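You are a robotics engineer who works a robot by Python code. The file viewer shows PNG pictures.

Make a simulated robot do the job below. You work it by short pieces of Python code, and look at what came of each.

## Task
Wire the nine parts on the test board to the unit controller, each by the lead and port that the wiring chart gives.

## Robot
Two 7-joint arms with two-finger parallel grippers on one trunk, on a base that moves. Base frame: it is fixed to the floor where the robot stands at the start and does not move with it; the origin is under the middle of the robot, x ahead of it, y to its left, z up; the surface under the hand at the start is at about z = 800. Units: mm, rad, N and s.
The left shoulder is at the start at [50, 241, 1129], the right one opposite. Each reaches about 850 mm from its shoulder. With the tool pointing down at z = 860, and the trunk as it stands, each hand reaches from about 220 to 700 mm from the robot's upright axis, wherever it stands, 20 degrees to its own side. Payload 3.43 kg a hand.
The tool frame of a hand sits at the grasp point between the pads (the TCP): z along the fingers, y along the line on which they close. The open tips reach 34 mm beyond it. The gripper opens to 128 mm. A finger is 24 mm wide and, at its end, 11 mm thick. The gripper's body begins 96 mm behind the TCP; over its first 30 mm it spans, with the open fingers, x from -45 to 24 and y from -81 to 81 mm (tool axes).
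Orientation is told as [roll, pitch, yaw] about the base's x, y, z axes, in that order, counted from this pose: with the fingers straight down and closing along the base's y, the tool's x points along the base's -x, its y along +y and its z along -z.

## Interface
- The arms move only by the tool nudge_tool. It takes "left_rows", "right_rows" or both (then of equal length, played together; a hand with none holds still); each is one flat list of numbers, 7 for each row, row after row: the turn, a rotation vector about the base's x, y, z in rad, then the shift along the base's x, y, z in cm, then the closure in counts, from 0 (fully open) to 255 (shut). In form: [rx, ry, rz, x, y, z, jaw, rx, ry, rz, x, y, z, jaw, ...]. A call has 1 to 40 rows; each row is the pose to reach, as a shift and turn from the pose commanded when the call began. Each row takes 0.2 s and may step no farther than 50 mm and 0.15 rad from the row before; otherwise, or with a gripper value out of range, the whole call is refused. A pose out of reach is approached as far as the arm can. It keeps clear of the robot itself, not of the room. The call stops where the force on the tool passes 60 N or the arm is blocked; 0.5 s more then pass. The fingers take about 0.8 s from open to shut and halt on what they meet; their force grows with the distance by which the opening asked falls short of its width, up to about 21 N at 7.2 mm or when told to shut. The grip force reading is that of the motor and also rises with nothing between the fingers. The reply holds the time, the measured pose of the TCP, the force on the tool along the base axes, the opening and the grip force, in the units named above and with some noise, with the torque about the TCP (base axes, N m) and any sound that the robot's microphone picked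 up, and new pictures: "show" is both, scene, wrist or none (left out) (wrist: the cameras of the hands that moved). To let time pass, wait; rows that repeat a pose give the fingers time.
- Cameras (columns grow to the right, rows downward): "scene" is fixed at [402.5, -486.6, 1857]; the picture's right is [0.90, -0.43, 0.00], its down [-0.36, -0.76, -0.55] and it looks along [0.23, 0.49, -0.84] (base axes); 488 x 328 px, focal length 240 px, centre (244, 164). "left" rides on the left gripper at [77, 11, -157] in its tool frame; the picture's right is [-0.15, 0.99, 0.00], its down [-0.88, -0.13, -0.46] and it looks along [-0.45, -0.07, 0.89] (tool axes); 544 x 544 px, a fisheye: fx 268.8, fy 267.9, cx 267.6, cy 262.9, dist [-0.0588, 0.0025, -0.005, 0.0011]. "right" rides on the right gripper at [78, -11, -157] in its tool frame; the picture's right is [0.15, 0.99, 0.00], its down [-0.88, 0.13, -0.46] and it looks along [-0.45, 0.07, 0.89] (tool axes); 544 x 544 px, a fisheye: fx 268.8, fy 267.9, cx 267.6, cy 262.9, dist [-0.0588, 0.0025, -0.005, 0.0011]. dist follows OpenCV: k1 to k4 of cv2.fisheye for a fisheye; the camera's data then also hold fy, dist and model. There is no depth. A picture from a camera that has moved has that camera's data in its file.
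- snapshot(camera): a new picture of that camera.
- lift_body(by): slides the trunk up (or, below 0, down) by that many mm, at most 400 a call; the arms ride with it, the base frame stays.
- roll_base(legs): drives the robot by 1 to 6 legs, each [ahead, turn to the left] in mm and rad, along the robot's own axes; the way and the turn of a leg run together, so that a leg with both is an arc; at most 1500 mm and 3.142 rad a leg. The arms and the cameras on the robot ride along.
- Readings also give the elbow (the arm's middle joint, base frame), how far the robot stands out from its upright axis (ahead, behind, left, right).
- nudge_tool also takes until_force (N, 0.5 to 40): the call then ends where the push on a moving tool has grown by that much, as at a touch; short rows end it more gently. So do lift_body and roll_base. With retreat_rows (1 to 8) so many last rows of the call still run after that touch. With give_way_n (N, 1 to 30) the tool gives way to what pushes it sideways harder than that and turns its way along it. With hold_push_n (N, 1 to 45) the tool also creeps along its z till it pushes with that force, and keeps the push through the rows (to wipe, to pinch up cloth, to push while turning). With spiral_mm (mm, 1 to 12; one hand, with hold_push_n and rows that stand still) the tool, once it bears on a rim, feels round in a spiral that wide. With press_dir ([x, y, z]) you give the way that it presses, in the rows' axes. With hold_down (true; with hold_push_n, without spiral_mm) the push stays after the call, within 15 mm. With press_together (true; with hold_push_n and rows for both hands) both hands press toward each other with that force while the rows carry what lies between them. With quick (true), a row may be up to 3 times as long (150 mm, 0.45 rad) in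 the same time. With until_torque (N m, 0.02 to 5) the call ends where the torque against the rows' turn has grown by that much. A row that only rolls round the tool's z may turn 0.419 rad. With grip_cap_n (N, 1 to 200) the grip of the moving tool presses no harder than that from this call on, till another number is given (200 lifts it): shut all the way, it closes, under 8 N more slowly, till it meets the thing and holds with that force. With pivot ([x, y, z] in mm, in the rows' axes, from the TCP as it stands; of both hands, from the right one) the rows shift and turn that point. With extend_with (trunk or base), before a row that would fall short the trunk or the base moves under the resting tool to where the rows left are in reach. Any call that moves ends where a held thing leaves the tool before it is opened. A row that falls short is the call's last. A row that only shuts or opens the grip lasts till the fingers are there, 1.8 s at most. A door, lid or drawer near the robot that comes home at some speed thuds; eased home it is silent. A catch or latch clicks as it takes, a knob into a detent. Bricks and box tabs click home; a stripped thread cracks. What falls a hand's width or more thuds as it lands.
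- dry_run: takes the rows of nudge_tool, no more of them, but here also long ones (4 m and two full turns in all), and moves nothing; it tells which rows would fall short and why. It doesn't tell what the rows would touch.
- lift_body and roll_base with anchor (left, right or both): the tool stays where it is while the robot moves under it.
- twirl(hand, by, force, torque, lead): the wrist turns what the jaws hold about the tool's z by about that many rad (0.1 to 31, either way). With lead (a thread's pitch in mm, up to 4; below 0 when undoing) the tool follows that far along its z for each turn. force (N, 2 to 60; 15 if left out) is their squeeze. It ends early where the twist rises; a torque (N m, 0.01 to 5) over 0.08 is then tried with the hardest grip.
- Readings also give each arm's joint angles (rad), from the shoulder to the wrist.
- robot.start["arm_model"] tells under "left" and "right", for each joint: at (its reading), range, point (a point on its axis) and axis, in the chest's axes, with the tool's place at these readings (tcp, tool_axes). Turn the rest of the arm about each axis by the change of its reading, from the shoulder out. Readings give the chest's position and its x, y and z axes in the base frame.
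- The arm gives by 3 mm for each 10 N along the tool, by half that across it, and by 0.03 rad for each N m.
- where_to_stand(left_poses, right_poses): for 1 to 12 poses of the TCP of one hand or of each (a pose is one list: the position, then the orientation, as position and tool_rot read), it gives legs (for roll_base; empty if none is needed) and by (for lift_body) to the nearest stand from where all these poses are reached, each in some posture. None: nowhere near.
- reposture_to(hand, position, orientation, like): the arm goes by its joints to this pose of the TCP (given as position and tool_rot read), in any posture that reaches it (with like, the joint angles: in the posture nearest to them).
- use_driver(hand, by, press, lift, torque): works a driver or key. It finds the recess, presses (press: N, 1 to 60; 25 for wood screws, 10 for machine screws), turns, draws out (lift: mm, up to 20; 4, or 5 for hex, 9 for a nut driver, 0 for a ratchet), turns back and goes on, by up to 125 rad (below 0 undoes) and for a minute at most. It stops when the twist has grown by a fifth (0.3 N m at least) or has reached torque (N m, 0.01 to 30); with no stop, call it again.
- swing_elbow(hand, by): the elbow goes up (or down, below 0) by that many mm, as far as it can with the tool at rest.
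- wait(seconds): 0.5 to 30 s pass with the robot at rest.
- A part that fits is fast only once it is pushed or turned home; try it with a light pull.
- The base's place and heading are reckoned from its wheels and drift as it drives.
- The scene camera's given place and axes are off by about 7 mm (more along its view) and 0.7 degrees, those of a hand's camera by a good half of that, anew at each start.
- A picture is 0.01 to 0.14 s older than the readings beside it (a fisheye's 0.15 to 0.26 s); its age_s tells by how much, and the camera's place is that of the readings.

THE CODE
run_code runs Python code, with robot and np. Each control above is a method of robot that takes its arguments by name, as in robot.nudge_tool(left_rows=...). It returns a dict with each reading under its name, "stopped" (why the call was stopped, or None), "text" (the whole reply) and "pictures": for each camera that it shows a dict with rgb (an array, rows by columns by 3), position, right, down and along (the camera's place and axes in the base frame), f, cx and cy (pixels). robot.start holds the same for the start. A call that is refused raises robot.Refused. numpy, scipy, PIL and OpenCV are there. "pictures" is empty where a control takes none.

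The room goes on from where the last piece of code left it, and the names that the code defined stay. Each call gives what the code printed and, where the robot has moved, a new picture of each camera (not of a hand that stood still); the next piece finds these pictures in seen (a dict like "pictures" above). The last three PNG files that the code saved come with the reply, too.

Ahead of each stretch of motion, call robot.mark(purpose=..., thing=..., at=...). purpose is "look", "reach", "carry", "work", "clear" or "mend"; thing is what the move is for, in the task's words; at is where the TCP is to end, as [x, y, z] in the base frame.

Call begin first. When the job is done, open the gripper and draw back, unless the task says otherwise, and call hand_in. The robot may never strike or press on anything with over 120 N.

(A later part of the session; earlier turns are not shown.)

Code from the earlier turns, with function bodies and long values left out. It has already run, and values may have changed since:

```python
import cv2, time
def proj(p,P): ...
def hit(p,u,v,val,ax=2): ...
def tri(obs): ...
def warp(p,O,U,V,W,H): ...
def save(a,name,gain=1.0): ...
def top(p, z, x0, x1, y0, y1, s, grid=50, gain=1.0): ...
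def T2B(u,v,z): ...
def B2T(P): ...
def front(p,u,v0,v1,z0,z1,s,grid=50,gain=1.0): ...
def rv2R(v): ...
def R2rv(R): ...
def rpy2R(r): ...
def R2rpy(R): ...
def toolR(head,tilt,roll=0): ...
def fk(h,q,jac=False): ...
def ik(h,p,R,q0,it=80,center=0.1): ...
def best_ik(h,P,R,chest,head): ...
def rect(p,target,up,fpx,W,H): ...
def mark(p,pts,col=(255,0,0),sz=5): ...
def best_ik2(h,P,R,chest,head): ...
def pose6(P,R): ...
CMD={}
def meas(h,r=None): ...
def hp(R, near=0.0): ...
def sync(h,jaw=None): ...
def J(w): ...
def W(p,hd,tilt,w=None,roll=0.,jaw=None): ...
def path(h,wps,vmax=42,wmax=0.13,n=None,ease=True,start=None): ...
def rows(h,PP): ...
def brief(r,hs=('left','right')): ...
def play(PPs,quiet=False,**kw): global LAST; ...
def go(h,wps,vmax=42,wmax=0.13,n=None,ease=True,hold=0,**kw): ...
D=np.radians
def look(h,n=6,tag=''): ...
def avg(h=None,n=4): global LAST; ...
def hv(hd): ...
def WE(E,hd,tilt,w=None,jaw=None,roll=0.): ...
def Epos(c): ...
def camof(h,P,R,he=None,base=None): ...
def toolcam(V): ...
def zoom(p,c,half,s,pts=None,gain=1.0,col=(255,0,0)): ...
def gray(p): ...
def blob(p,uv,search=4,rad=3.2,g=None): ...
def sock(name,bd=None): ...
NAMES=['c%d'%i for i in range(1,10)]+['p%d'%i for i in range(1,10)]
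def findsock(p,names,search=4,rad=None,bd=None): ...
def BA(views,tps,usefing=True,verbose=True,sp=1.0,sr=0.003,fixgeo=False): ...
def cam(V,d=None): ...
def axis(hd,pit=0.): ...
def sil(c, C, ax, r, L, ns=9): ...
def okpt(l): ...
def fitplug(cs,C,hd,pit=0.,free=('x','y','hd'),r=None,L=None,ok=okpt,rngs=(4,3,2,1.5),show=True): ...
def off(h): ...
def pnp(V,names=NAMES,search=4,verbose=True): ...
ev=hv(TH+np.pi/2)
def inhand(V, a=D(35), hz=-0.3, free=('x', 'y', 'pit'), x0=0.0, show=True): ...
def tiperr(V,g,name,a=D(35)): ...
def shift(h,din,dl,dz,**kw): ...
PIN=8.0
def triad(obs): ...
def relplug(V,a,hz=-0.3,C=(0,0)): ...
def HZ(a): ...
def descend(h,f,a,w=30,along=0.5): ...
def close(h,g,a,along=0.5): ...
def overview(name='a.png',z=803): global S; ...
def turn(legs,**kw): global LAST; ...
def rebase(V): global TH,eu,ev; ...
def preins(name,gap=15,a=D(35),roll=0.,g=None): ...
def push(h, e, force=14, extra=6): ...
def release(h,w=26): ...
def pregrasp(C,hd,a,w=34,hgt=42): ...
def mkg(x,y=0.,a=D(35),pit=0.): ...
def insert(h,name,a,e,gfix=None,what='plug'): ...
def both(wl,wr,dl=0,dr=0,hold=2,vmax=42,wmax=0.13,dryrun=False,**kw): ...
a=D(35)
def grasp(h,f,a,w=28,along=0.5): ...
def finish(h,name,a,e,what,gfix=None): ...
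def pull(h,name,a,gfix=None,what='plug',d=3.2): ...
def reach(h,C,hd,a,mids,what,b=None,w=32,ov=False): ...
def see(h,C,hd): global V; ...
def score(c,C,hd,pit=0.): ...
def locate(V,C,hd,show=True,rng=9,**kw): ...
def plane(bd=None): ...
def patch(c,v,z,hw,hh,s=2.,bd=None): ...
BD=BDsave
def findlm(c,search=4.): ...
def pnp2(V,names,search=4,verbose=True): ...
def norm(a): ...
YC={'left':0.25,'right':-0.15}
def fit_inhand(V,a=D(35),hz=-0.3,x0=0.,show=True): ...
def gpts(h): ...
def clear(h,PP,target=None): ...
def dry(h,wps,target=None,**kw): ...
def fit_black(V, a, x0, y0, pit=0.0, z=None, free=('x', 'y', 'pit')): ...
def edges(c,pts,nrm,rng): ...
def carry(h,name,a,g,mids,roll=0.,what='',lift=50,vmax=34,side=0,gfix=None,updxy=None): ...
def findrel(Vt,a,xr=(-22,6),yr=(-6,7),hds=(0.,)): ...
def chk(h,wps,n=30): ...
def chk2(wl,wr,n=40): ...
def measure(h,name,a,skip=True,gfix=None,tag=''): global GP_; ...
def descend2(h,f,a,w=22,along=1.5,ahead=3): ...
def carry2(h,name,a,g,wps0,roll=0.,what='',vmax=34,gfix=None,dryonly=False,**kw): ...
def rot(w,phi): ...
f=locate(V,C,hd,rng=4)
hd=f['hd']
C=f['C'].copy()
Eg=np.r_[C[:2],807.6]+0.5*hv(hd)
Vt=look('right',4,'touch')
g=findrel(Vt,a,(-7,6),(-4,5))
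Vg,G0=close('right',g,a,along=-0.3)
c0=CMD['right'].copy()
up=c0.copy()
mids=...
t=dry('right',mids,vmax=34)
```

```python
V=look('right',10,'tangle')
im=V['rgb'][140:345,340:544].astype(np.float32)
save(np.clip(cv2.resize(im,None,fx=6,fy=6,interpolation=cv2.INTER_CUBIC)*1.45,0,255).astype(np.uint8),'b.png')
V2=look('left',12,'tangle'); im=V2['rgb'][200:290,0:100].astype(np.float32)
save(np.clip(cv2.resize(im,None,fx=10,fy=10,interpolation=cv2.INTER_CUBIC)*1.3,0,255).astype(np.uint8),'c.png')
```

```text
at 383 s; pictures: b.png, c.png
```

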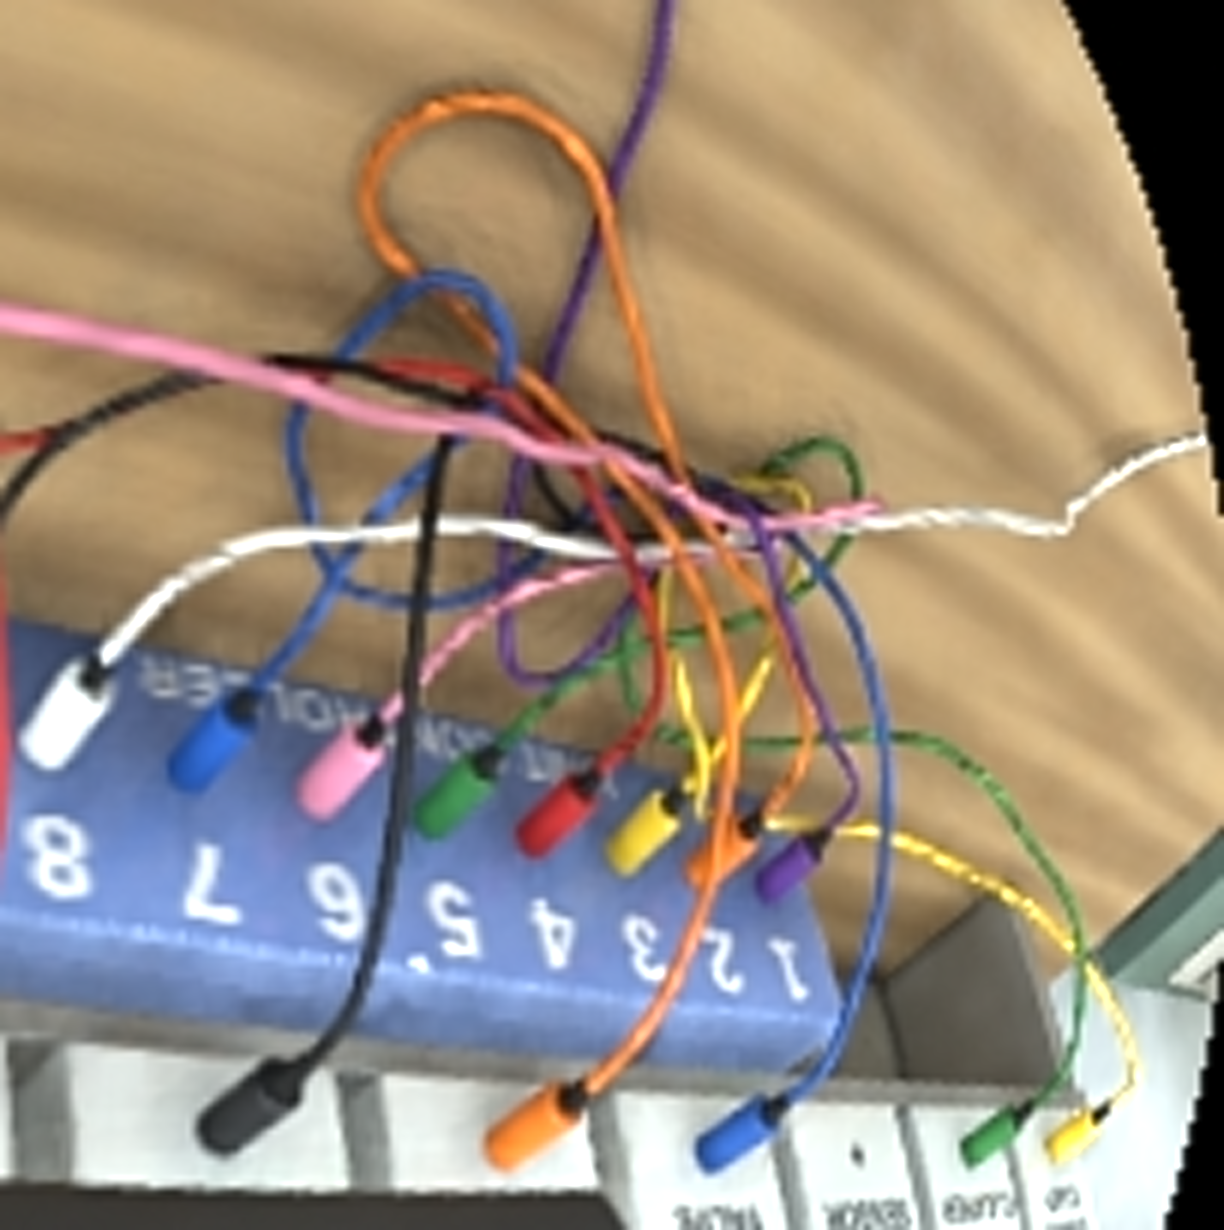

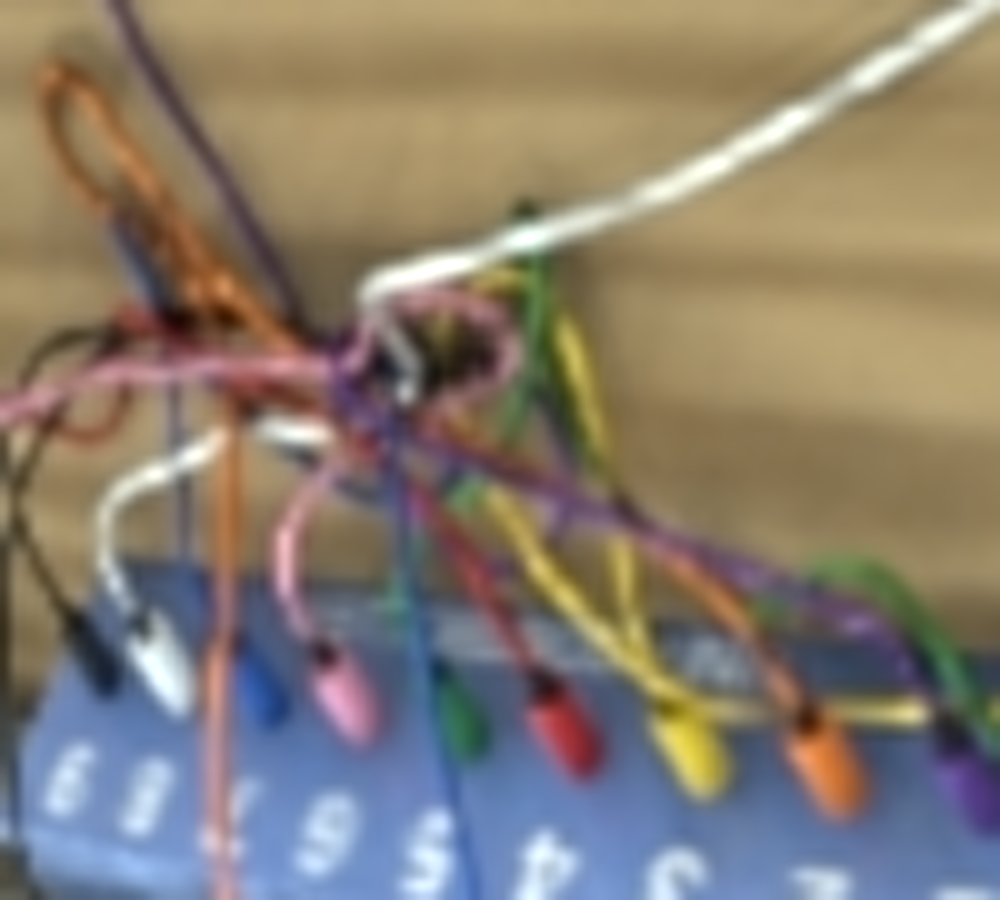

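```python
g0=mkg(G0['x'],0,a)
m2=preins('p9',55,a,0,g0); m2[2]+=3; m2[:3]+=6*ev
wps=[m2,preins('p9',26,a,0,g0),preins('p9',12,a,0,g0)]
t=dry('right',wps+[preins('p9',-17,a,0,g0)],vmax=12,target='p9')
if 'every row is in reach' in t['text']:
    r=go('right',wps,vmax=12,hold=2,until_force=3)
    if not r['stopped']:
        V,g,e=measure('right','p9',a,skip=False)
        c=cam(V); im=zoom(c,(268,245),60,8,proj(c,[sock(n) for n in NAMES]),1.3); save(np.hstack([im,np.vstack([g['im'],g['im']*0])]),'c.png')
    overview(); V2=look('left',12,'tangle'); im=V2['rgb'][200:290,0:100].astype(np.float32)
    save(np.clip(cv2.resize(im,None,fx=10,fy=10,interpolation=cv2.INTER_CUBIC)*1.3,0,255).astype(np.uint8),'b.png')
```

```text
19 rows: every row is in reach | clearance {'body-board': (86.5, 79), 'body-table': (244.6, 61), 'fing-board': (-4.7, 79)}
t=390.1 stopped=None
 right p=[ 848.4 -219.   979.2] T=[ 806.9 -341.5  979.2] err=[ 0.8  1.  -0.6] hd=8.5 tilt=35.1 roll=0.0 F=[-0.5, 0.2, 0.0] M=[0.07, -0.02, -0.01] w=13.0 g=20.8
   q=[2.1, 1.625, -1.887, 1.878, 1.29, -1.257, 0.569] elbow=[477.0, -413.8, 1107.3]
 chest=[192.8, 62.7, 1112.9] left_mean force: [-0.04, 0.18, 0.16] | right_mean force: [0.02, 0.83, -0.29] | right joints allow a turn about the tool's z of: [2.443, -3.491] | stops so far: 1
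in hand {'x': -0.17, 'y': -0.14, 'z': -0.28, 'hd': 0.0, 'pit': 0.05, 'rms': 0.33} tip [21.83 -0.14 -0.27]
 marks p8 p9 d5 d6 l6 l7 d8 l8 d9 rms 0.15 dv [-2.249 -5.051 -0.505 -0.004  0.001 -0.002]
tip - socket (in, left, up) [-14.38  -4.14  -1.05] axis yaw/pitch deg [-0.1  0. ]
at 390 s; pictures: scene, right, c.png, a.png, b.png
```

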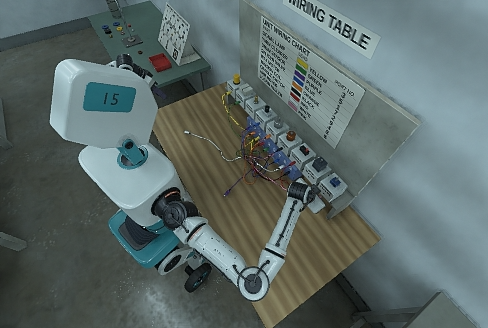

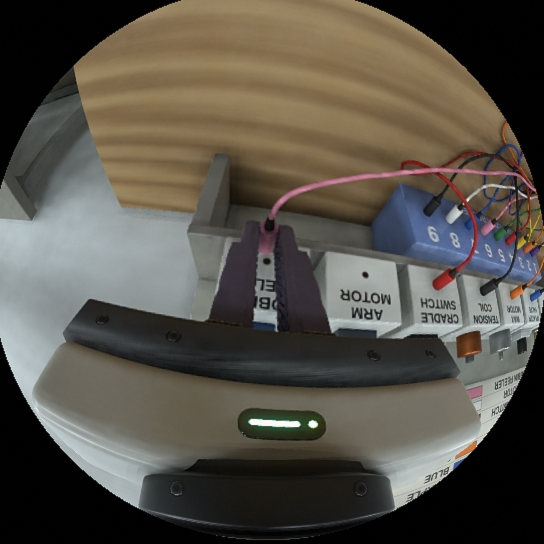

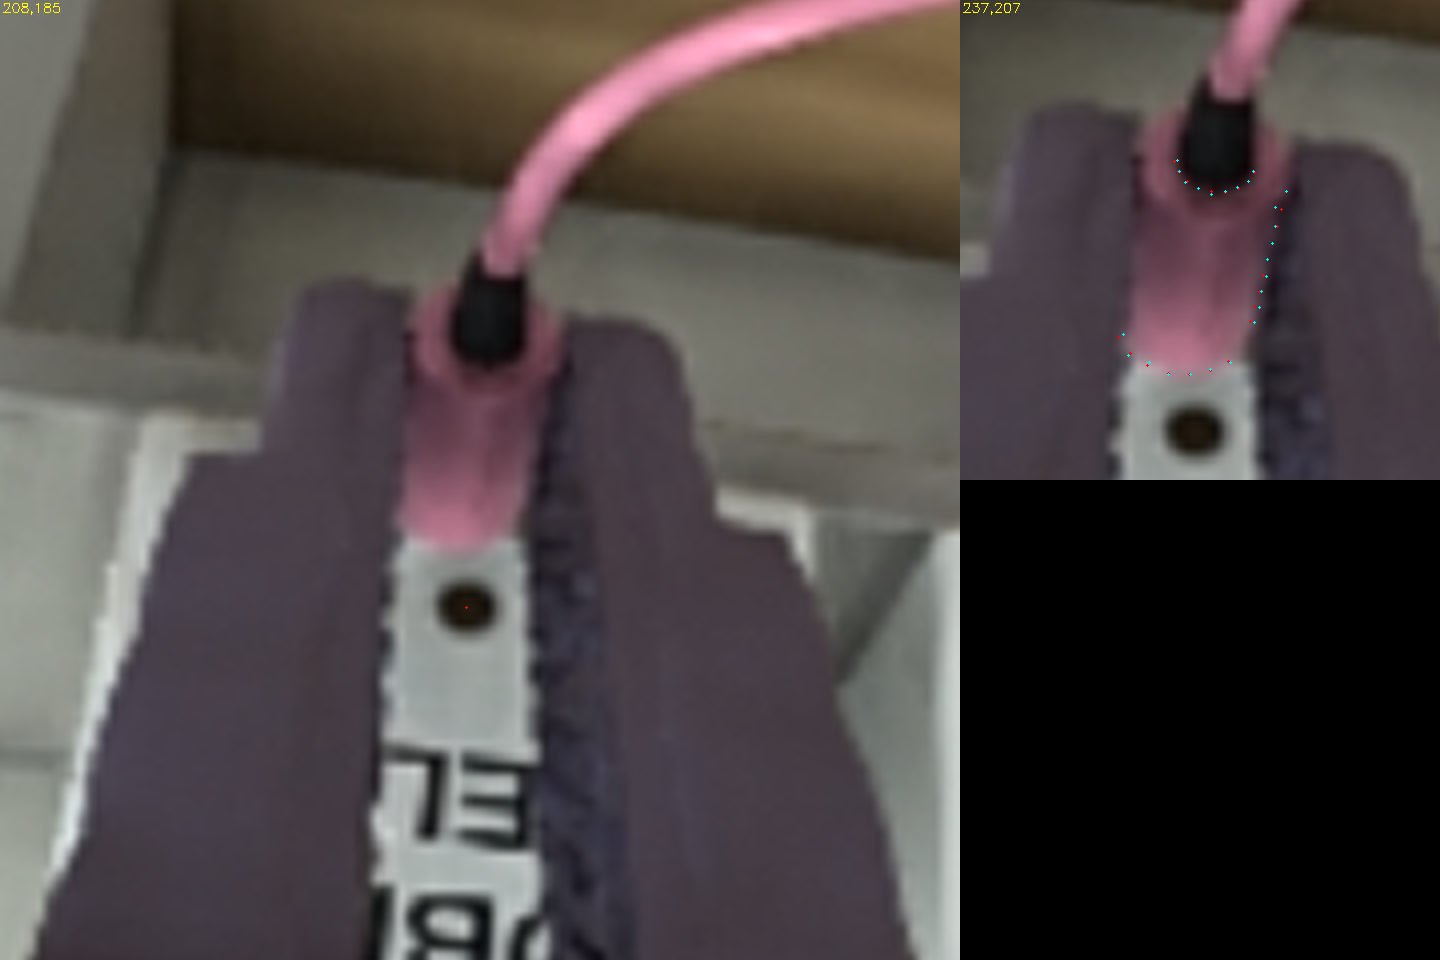

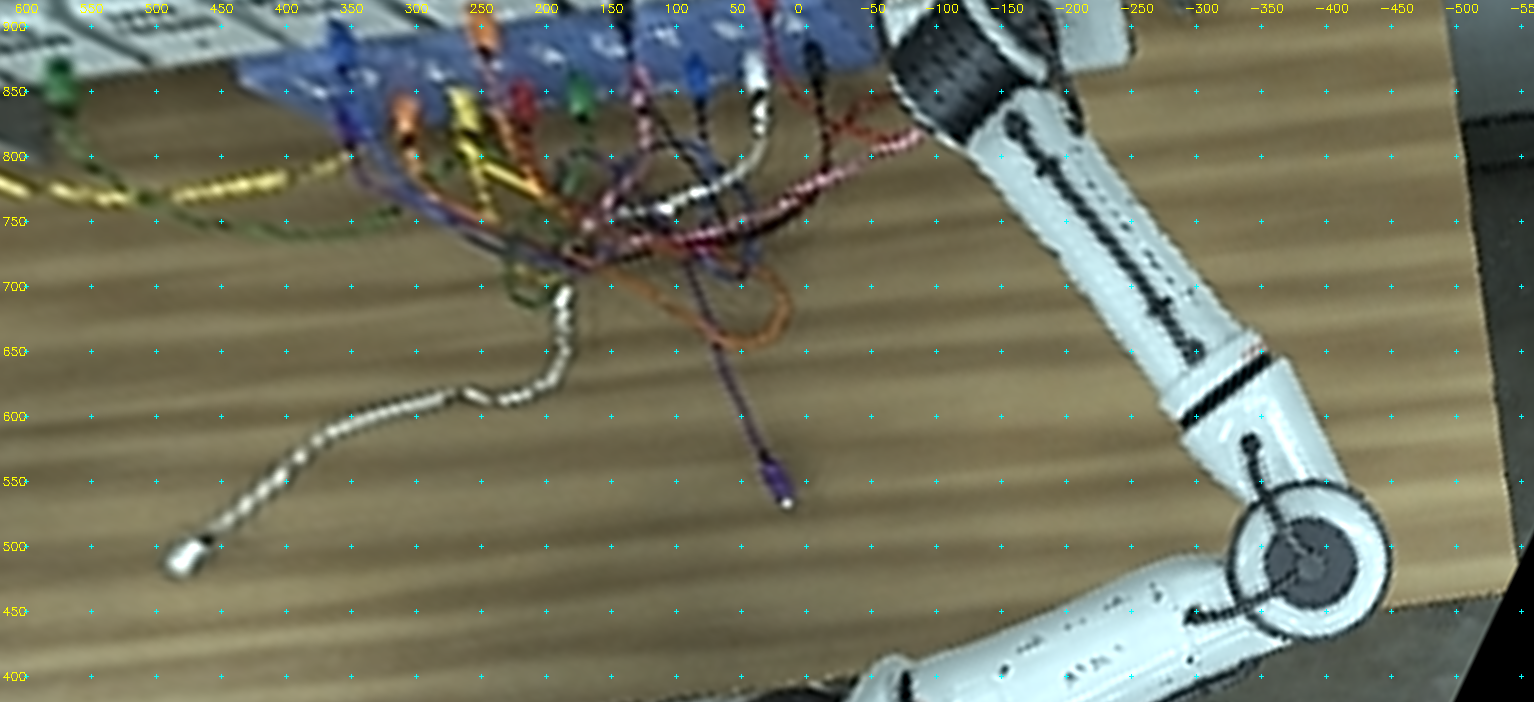

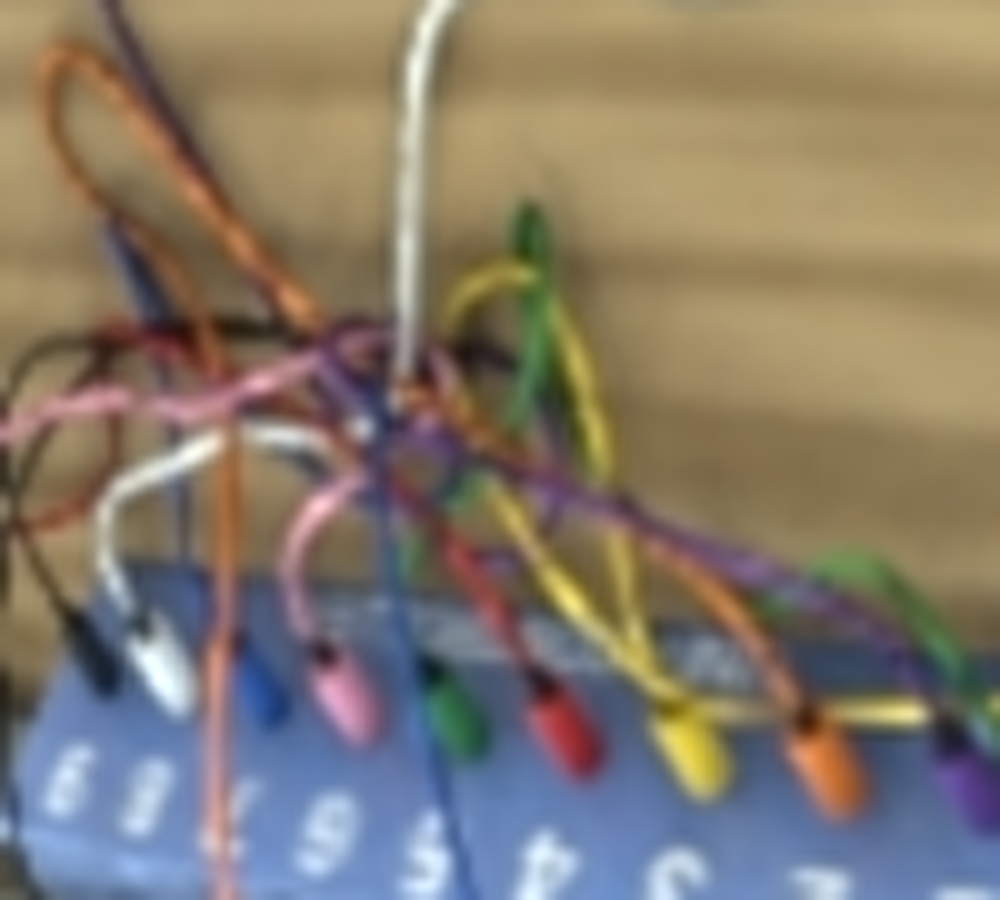

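```python
BD0=np.array(BD).copy(); dv=V['dv'].copy()
BD[0]-=dv[0]*0.6; BD[1]-=dv[1]*0.85
V,g,e=measure('right','p9',a,skip=False)
if abs(e[1]+4.1)<1: V,g,e=finish('right','p9',a,e,'pink lead plug in the BOBBIN FEELER socket')
overview()
```

```text
in hand {'x': -0.17, 'y': -0.15, 'z': -0.28, 'hd': 0.0, 'pit': 0.02, 'rms': 0.34} tip [21.83 -0.15 -0.28]
 marks p8 p9 d5 d6 l6 l7 d8 l8 d9 rms 0.15 dv [-0.935 -0.769 -0.488 -0.004  0.    -0.002]
tip - socket (in, left, up) [-14.41  -4.15  -1.04] axis yaw/pitch deg [-0.1  0. ]
in hand {'x': -0.06, 'y': -0.11, 'z': -0.28, 'hd': 0.0, 'pit': 0.03, 'rms': 0.31} tip [21.94 -0.11 -0.27]
 marks p8 d5 d6 l6 l7 d8 l8 d9 rms 0.13 dv [-0.547  0.108 -0.455  0.005  0.    -0.004]
tip - socket (in, left, up) [-3.2   0.49  0.07] axis yaw/pitch deg [-0.1  0.1]
t=394.4 stopped=stopped in row 13 (right hand): the force on the tool changed by as much as was asked; the commanded pose now lies on the row's line, as far along as the tool got
 right p=[ 870.3 -212.1  980.5] T=[ 829.6 -337.9  980.5] err=[-7.3 -0.4 -0.3] hd=8.7 tilt=34.4 roll=-0.1 F=[-2.8, 0.0, 0.0] M=[0.05, 0.04, 0.0] w=13.0 g=20.9
   q=[2.066, 1.539, -1.883, 1.78, 1.318, -1.229, 0.553] elbow=[496.9, -405.4, 1123.1]
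 chest=[192.6, 62.7, 1112.9] right joints allow a turn about the tool's z of: [2.443, -3.491] | heard: snap | stops so far: 1 | stopped in row 13 (right hand): the force on the tool changed by as much as was asked; the commanded pose now lies on the row's line, as far along as the tool got
in hand {'x': -0.14, 'y': -0.1, 'z': -0.28, 'hd': 0.0, 'pit': 0.24, 'rms': 0.3} tip [21.86 -0.1  -0.19]
 marks p8 d5 d6 l6 l7 d8 l8 d9 rms 0.13 dv [-0.37  -0.348 -0.785  0.005  0.001 -0.004]
tip - socket (in, left, up) [ 8.63  0.07 -0.38] axis yaw/pitch deg [-0.  -0.3]
pull: force along pin 2.4 N, side 1.0, up -0.7 []
in hand {'x': -0.15, 'y': -0.11, 'z': -0.28, 'hd': 0.0, 'pit': 0.27, 'rms': 0.28} tip [21.85 -0.11 -0.18]
 marks p8 d5 d6 l6 l7 d8 l8 d9 rms 0.13 dv [-0.276 -0.21  -0.901  0.003  0.001 -0.003]
tip - socket (in, left, up) [ 8.72  0.14 -0.37] axis yaw/pitch deg [0.  0.5]
DONE ['c3', 'p1', 'c9', 'c7', 'c6', 'c8', 'c5', 'c1', 'p2', 'p6', 'c4', 'c2', 'p5', 'p7', 'p4', 'p9']
at 396 s; pictures: scene, right, c.png, a.png
```

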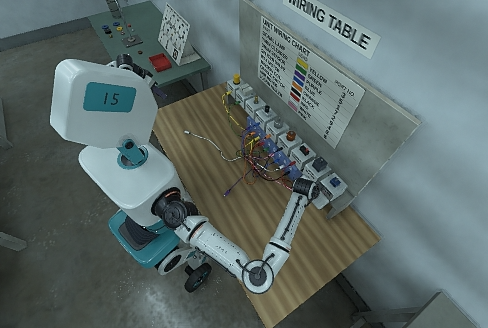

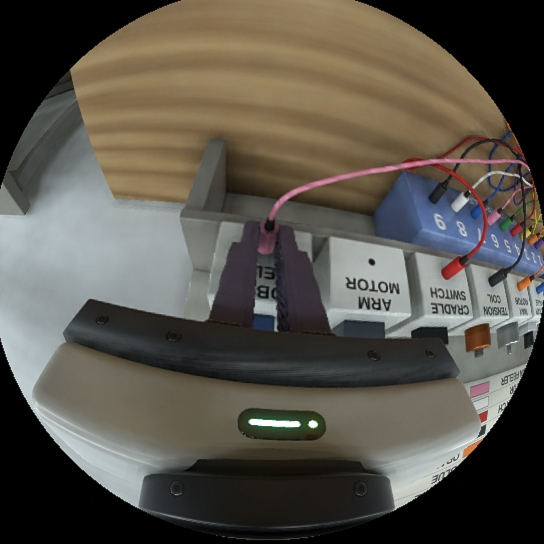

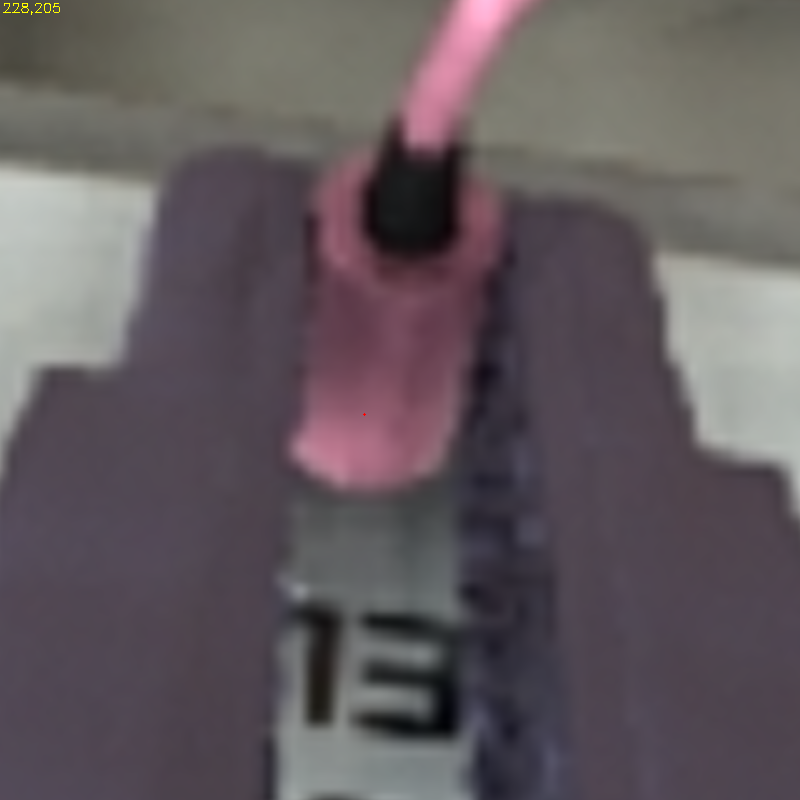

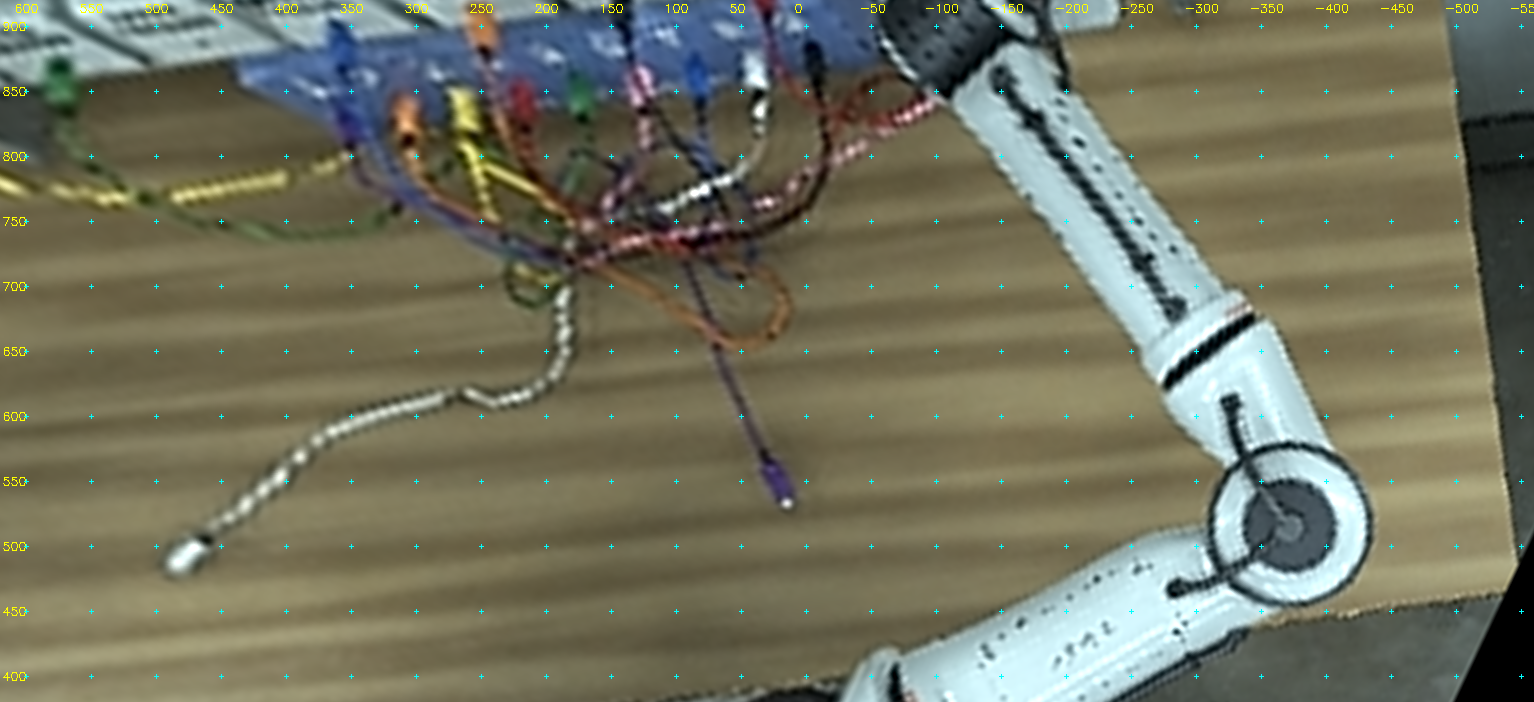

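```python
b=release('right')
f=reach('right',[553,30],D(204),a,[W([755,-150,1015],D(35),D(22),30),W([650,-20,990],D(115),D(24),32)],'purple lead plug',b,w=32)
```

```text
opened 25.8 [-0.3, -0.1, -0.7]
32 rows: every row is in reach | clearance {'body-board': (76.3, 65), 'body-table': (99.7, 79), 'fing-board': (9.7, 0)}
t=403.0 stopped=None
 right p=[583.3  41.6 876.5] T=[583.1 -44.7 876.5] err=[-0.3 -2.  -0.4] hd=204.0 tilt=35.2 roll=-0.3 F=[-1.1, 0.2, -0.3] M=[-0.01, -0.01, -0.03] w=31.9 g=0.0
   q=[1.676, 0.679, -1.845, 1.682, 2.143, -1.696, -2.162] elbow=[645.8, -190.3, 1127.8]
 chest=[191.7, 62.9, 1112.0] left_mean force: [-0.13, 0.23, -0.47] | right_mean force: [-0.05, 0.24, 0.15] | right joints allow a turn about the tool's z of: [5.411, -0.873] | stops so far: 1
{'x': 549.85, 'y': 29.72, 'z': 807.0, 'hd': 210.2, 'pit': 0.0, 'r': 7.0, 'L': 26.6, 'rms': 0.28}
at 403 s; pictures: scene, right, b.png, c.png, a.png
```

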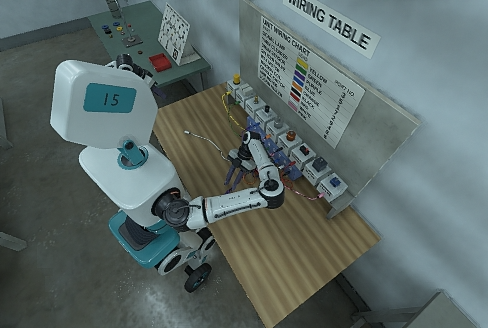

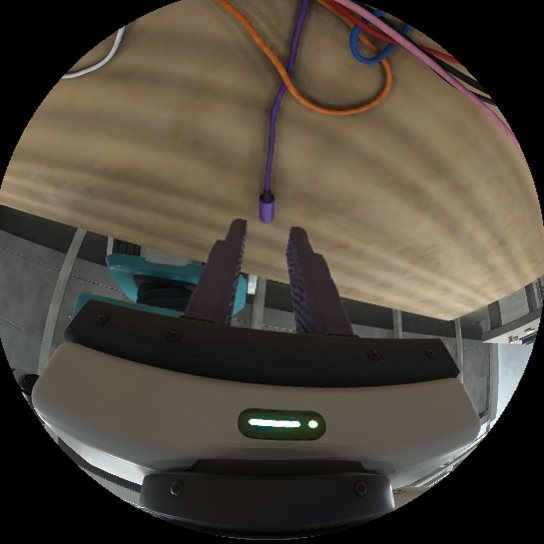

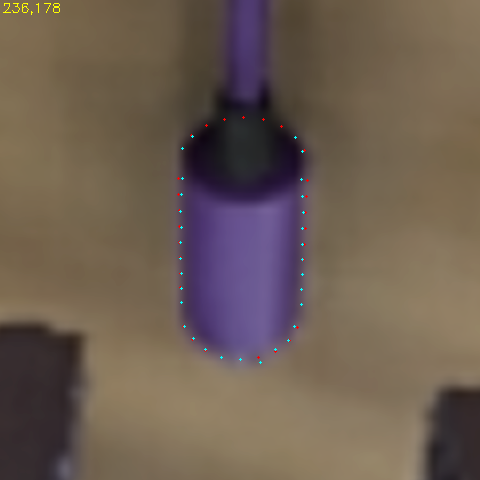

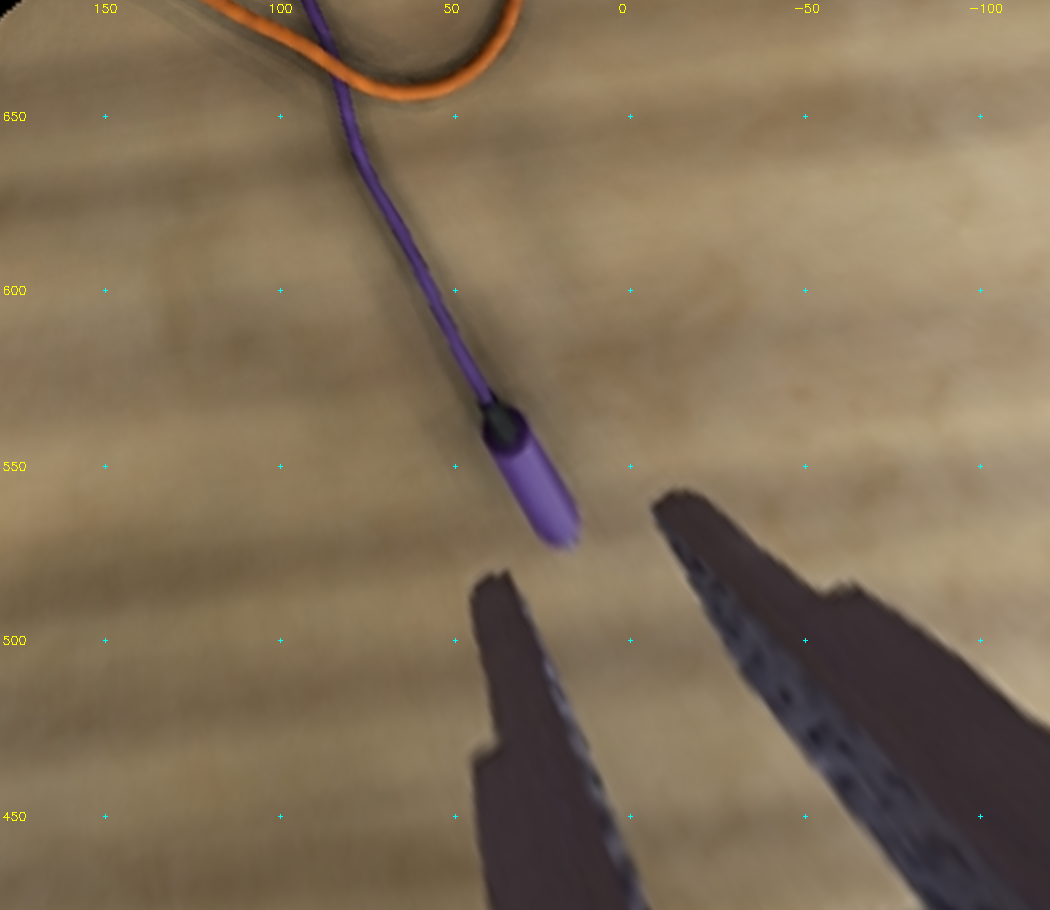

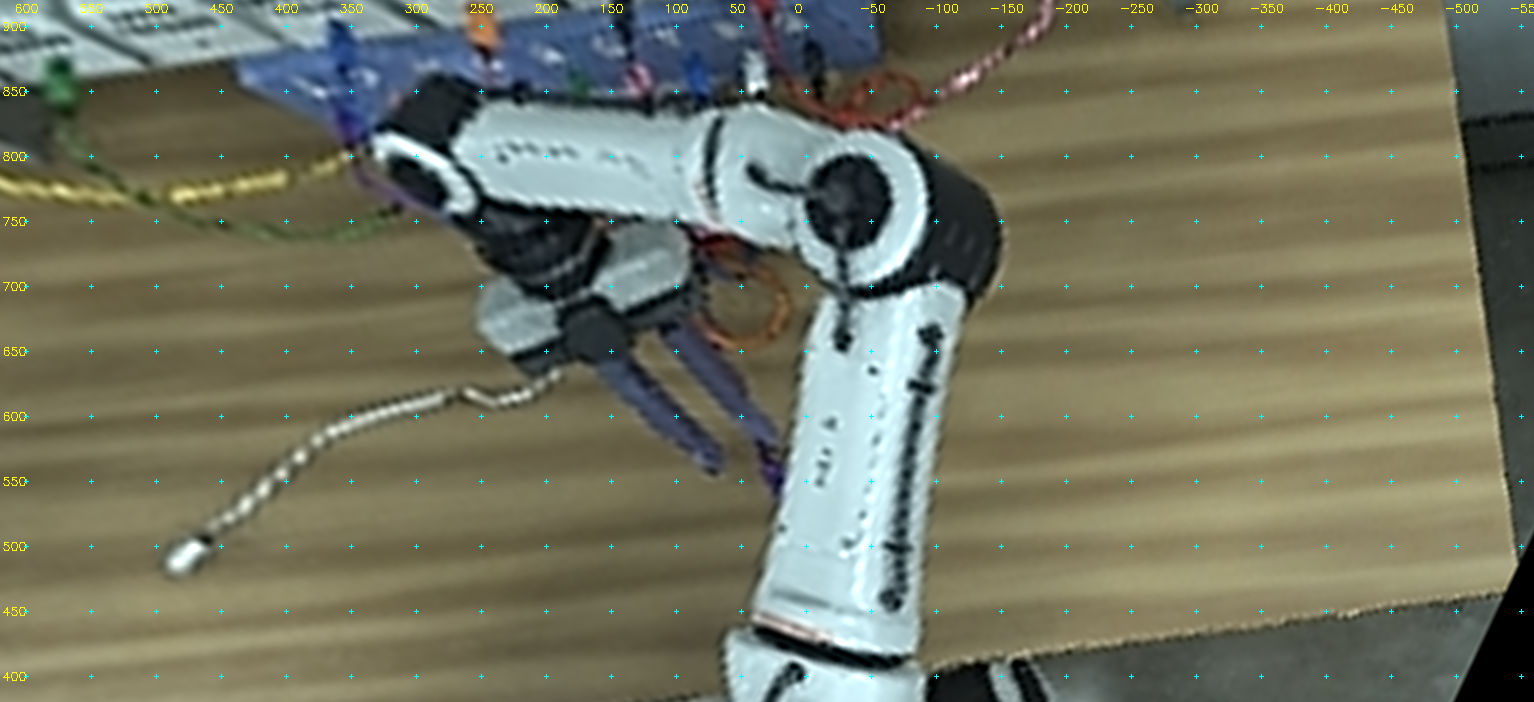

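```python
G0=grasp('right',f,a,along=0.)
```

```text
t=406.6 stopped=stopped in row 8 (right hand): the force on the tool changed by as much as was asked; the commanded pose now lies on the row's line, as far along as the tool got
 right p=[567.1  37.9 834.3] T=[566.5 -46.  834.3] err=[ 0.4 -1.6  2.4] hd=210.2 tilt=35.1 roll=-0.2 F=[0.7, -0.9, 0.2] M=[0.0, 0.0, -0.02] w=28.9 g=0.4
   q=[1.604, 0.648, -1.876, 1.721, 2.056, -1.642, -2.215] elbow=[645.1, -180.5, 1114.7]
 chest=[191.7, 62.9, 1112.0] right joints allow a turn about the tool's z of: [5.411, -0.873] | stops so far: 1 | stopped in row 8 (right hand): the force on the tool changed by as much as was asked; the commanded pose now lies on the row's line, as far along as the tool got
{'x': -1.21, 'y': -1.18, 'z': -0.28, 'hd': 0.08, 'pit': 0.0, 'r': 7.0, 'L': 26.6, 'rms': 0.42}
E [550.2  28.1 806.4] aim [549.8  29.7 807.6]
t=407.6 stopped=None
 right p=[566.8  40.2 835.5] T=[566.5 -43.7 835.5] err=[-0.8  0.7  1.2] hd=210.2 tilt=35.1 roll=-0.2 F=[-0.4, 0.0, -0.6] M=[0.02, -0.01, 0.01] w=13.0 g=20.5
   q=[1.602, 0.642, -1.874, 1.717, 2.058, -1.642, -2.215] elbow=[648.4, -179.3, 1115.0]
 chest=[191.7, 62.9, 1112.0] left_mean force: [-0.03, 0.23, -0.34] | right_mean force: [0.07, -0.17, 0.21] | right joints allow a turn about the tool's z of: [5.585, -0.873] | stops so far: 1
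in hand {'x': -1.47, 'y': 0.19, 'z': -0.28, 'hd': 0.0, 'pit': -0.11, 'rms': 0.34} tip [20.53  0.19 -0.33]
at 408 s; pictures: scene, right, b.png
```

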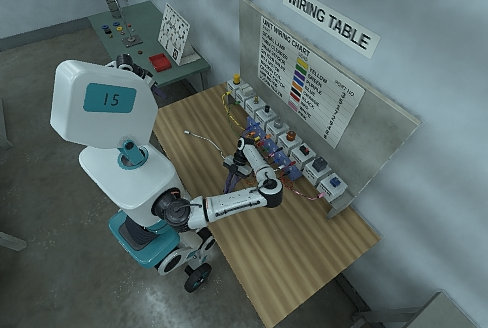

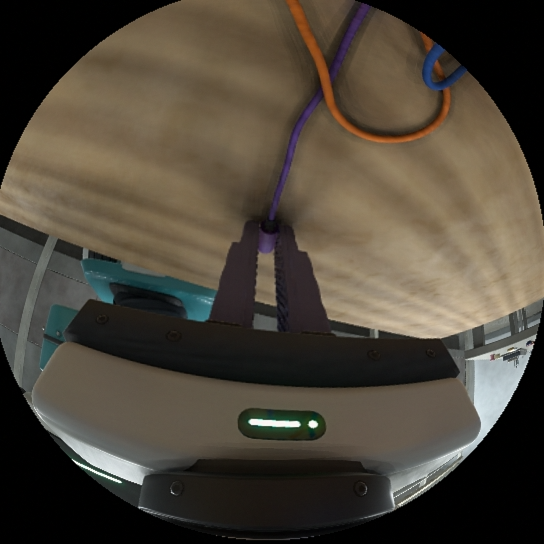

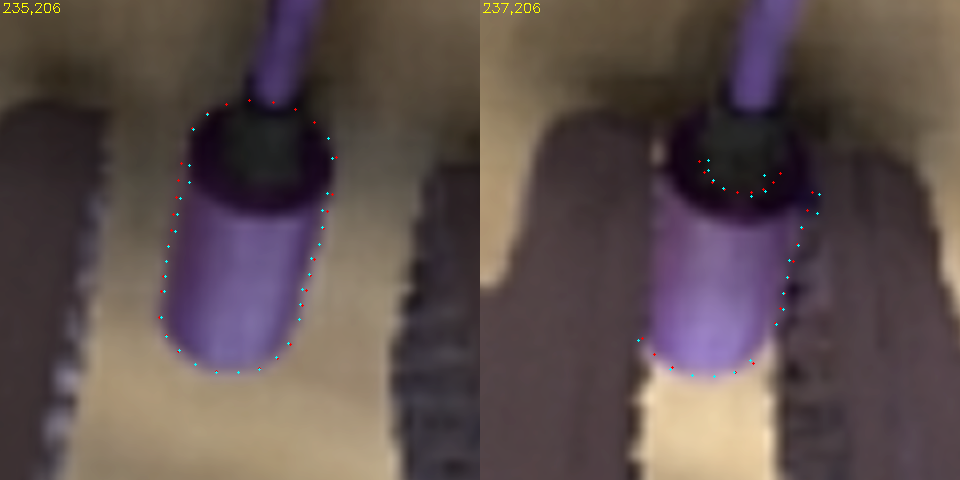

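```python
c0=CMD['right'].copy(); up=c0.copy(); up[:3]+=[2,14,25]; up[3]-=D(4)
mids=[up,WE([562,125,865],D(168),D(32),jaw=255),WE([600,215,895],D(112),D(32),jaw=255),WE([655,275,920],D(58),a,jaw=255)]
gP=mkg(-1.4,YC['right'],a,0.)
carry2('right','p3',a,G0,mids,roll=D(8),dryonly=True)
t=dry('right',mids,vmax=34)
if 'every row is in reach' in t['text']:
    robot.mark(purpose='carry',thing='purple lead plug to the DRUM SENSOR socket',at=[float(x) for x in preins('p3',-PIN,a,0)[:3]])
    r=go('right',mids,vmax=34,hold=2)
    if 'out of reach' in r['text']: sync('right',255)
    V=look('right',10,'tangle'); im=V['rgb'][20:270,0:330].astype(np.float32)
    save(np.clip(cv2.resize(im,None,fx=4,fy=4,interpolation=cv2.INTER_CUBIC)*1.45,0,255).astype(np.uint8),'b.png')
    V2=look('left',12,'tangle'); im=V2['rgb'][190:290,0:120].astype(np.float32)
    save(np.clip(cv2.resize(im,None,fx=9,fy=9,interpolation=cv2.INTER_CUBIC)*1.3,0,255).astype(np.uint8),'c.png')
```

```text
33 rows: every row is in reach | clearance {'body-board': (84.1, 14), 'body-table': (113.0, 0), 'fing-board': (-6.3, 79)}
23 rows: every row is in reach | clearance {'body-board': (84.1, 20), 'body-table': (108.8, 0), 'fing-board': (154.5, 79)}
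t=412.8 stopped=None
 right p=[645.5 259.2 947.4] T=[676.6 161.3 947.4] err=[ 0.8  0.7 -0.5] hd=58.1 tilt=35.1 roll=-0.2 F=[-0.1, -0.4, 0.0] M=[-0.05, 0.0, -0.06] w=13.0 g=21.3
   q=[2.183, 0.396, -2.147, 1.997, 1.375, -0.73, 1.15] elbow=[609.6, -125.5, 1272.3]
 chest=[194.0, 64.1, 1111.7] left_mean force: [0.04, 0.16, 0.23] | right_mean force: [0.09, 0.36, -0.1] | right joints allow a turn about the tool's z of: [1.92, -4.189] | stops so far: 1
at 413 s; pictures: scene, right, b.png, c.png
```

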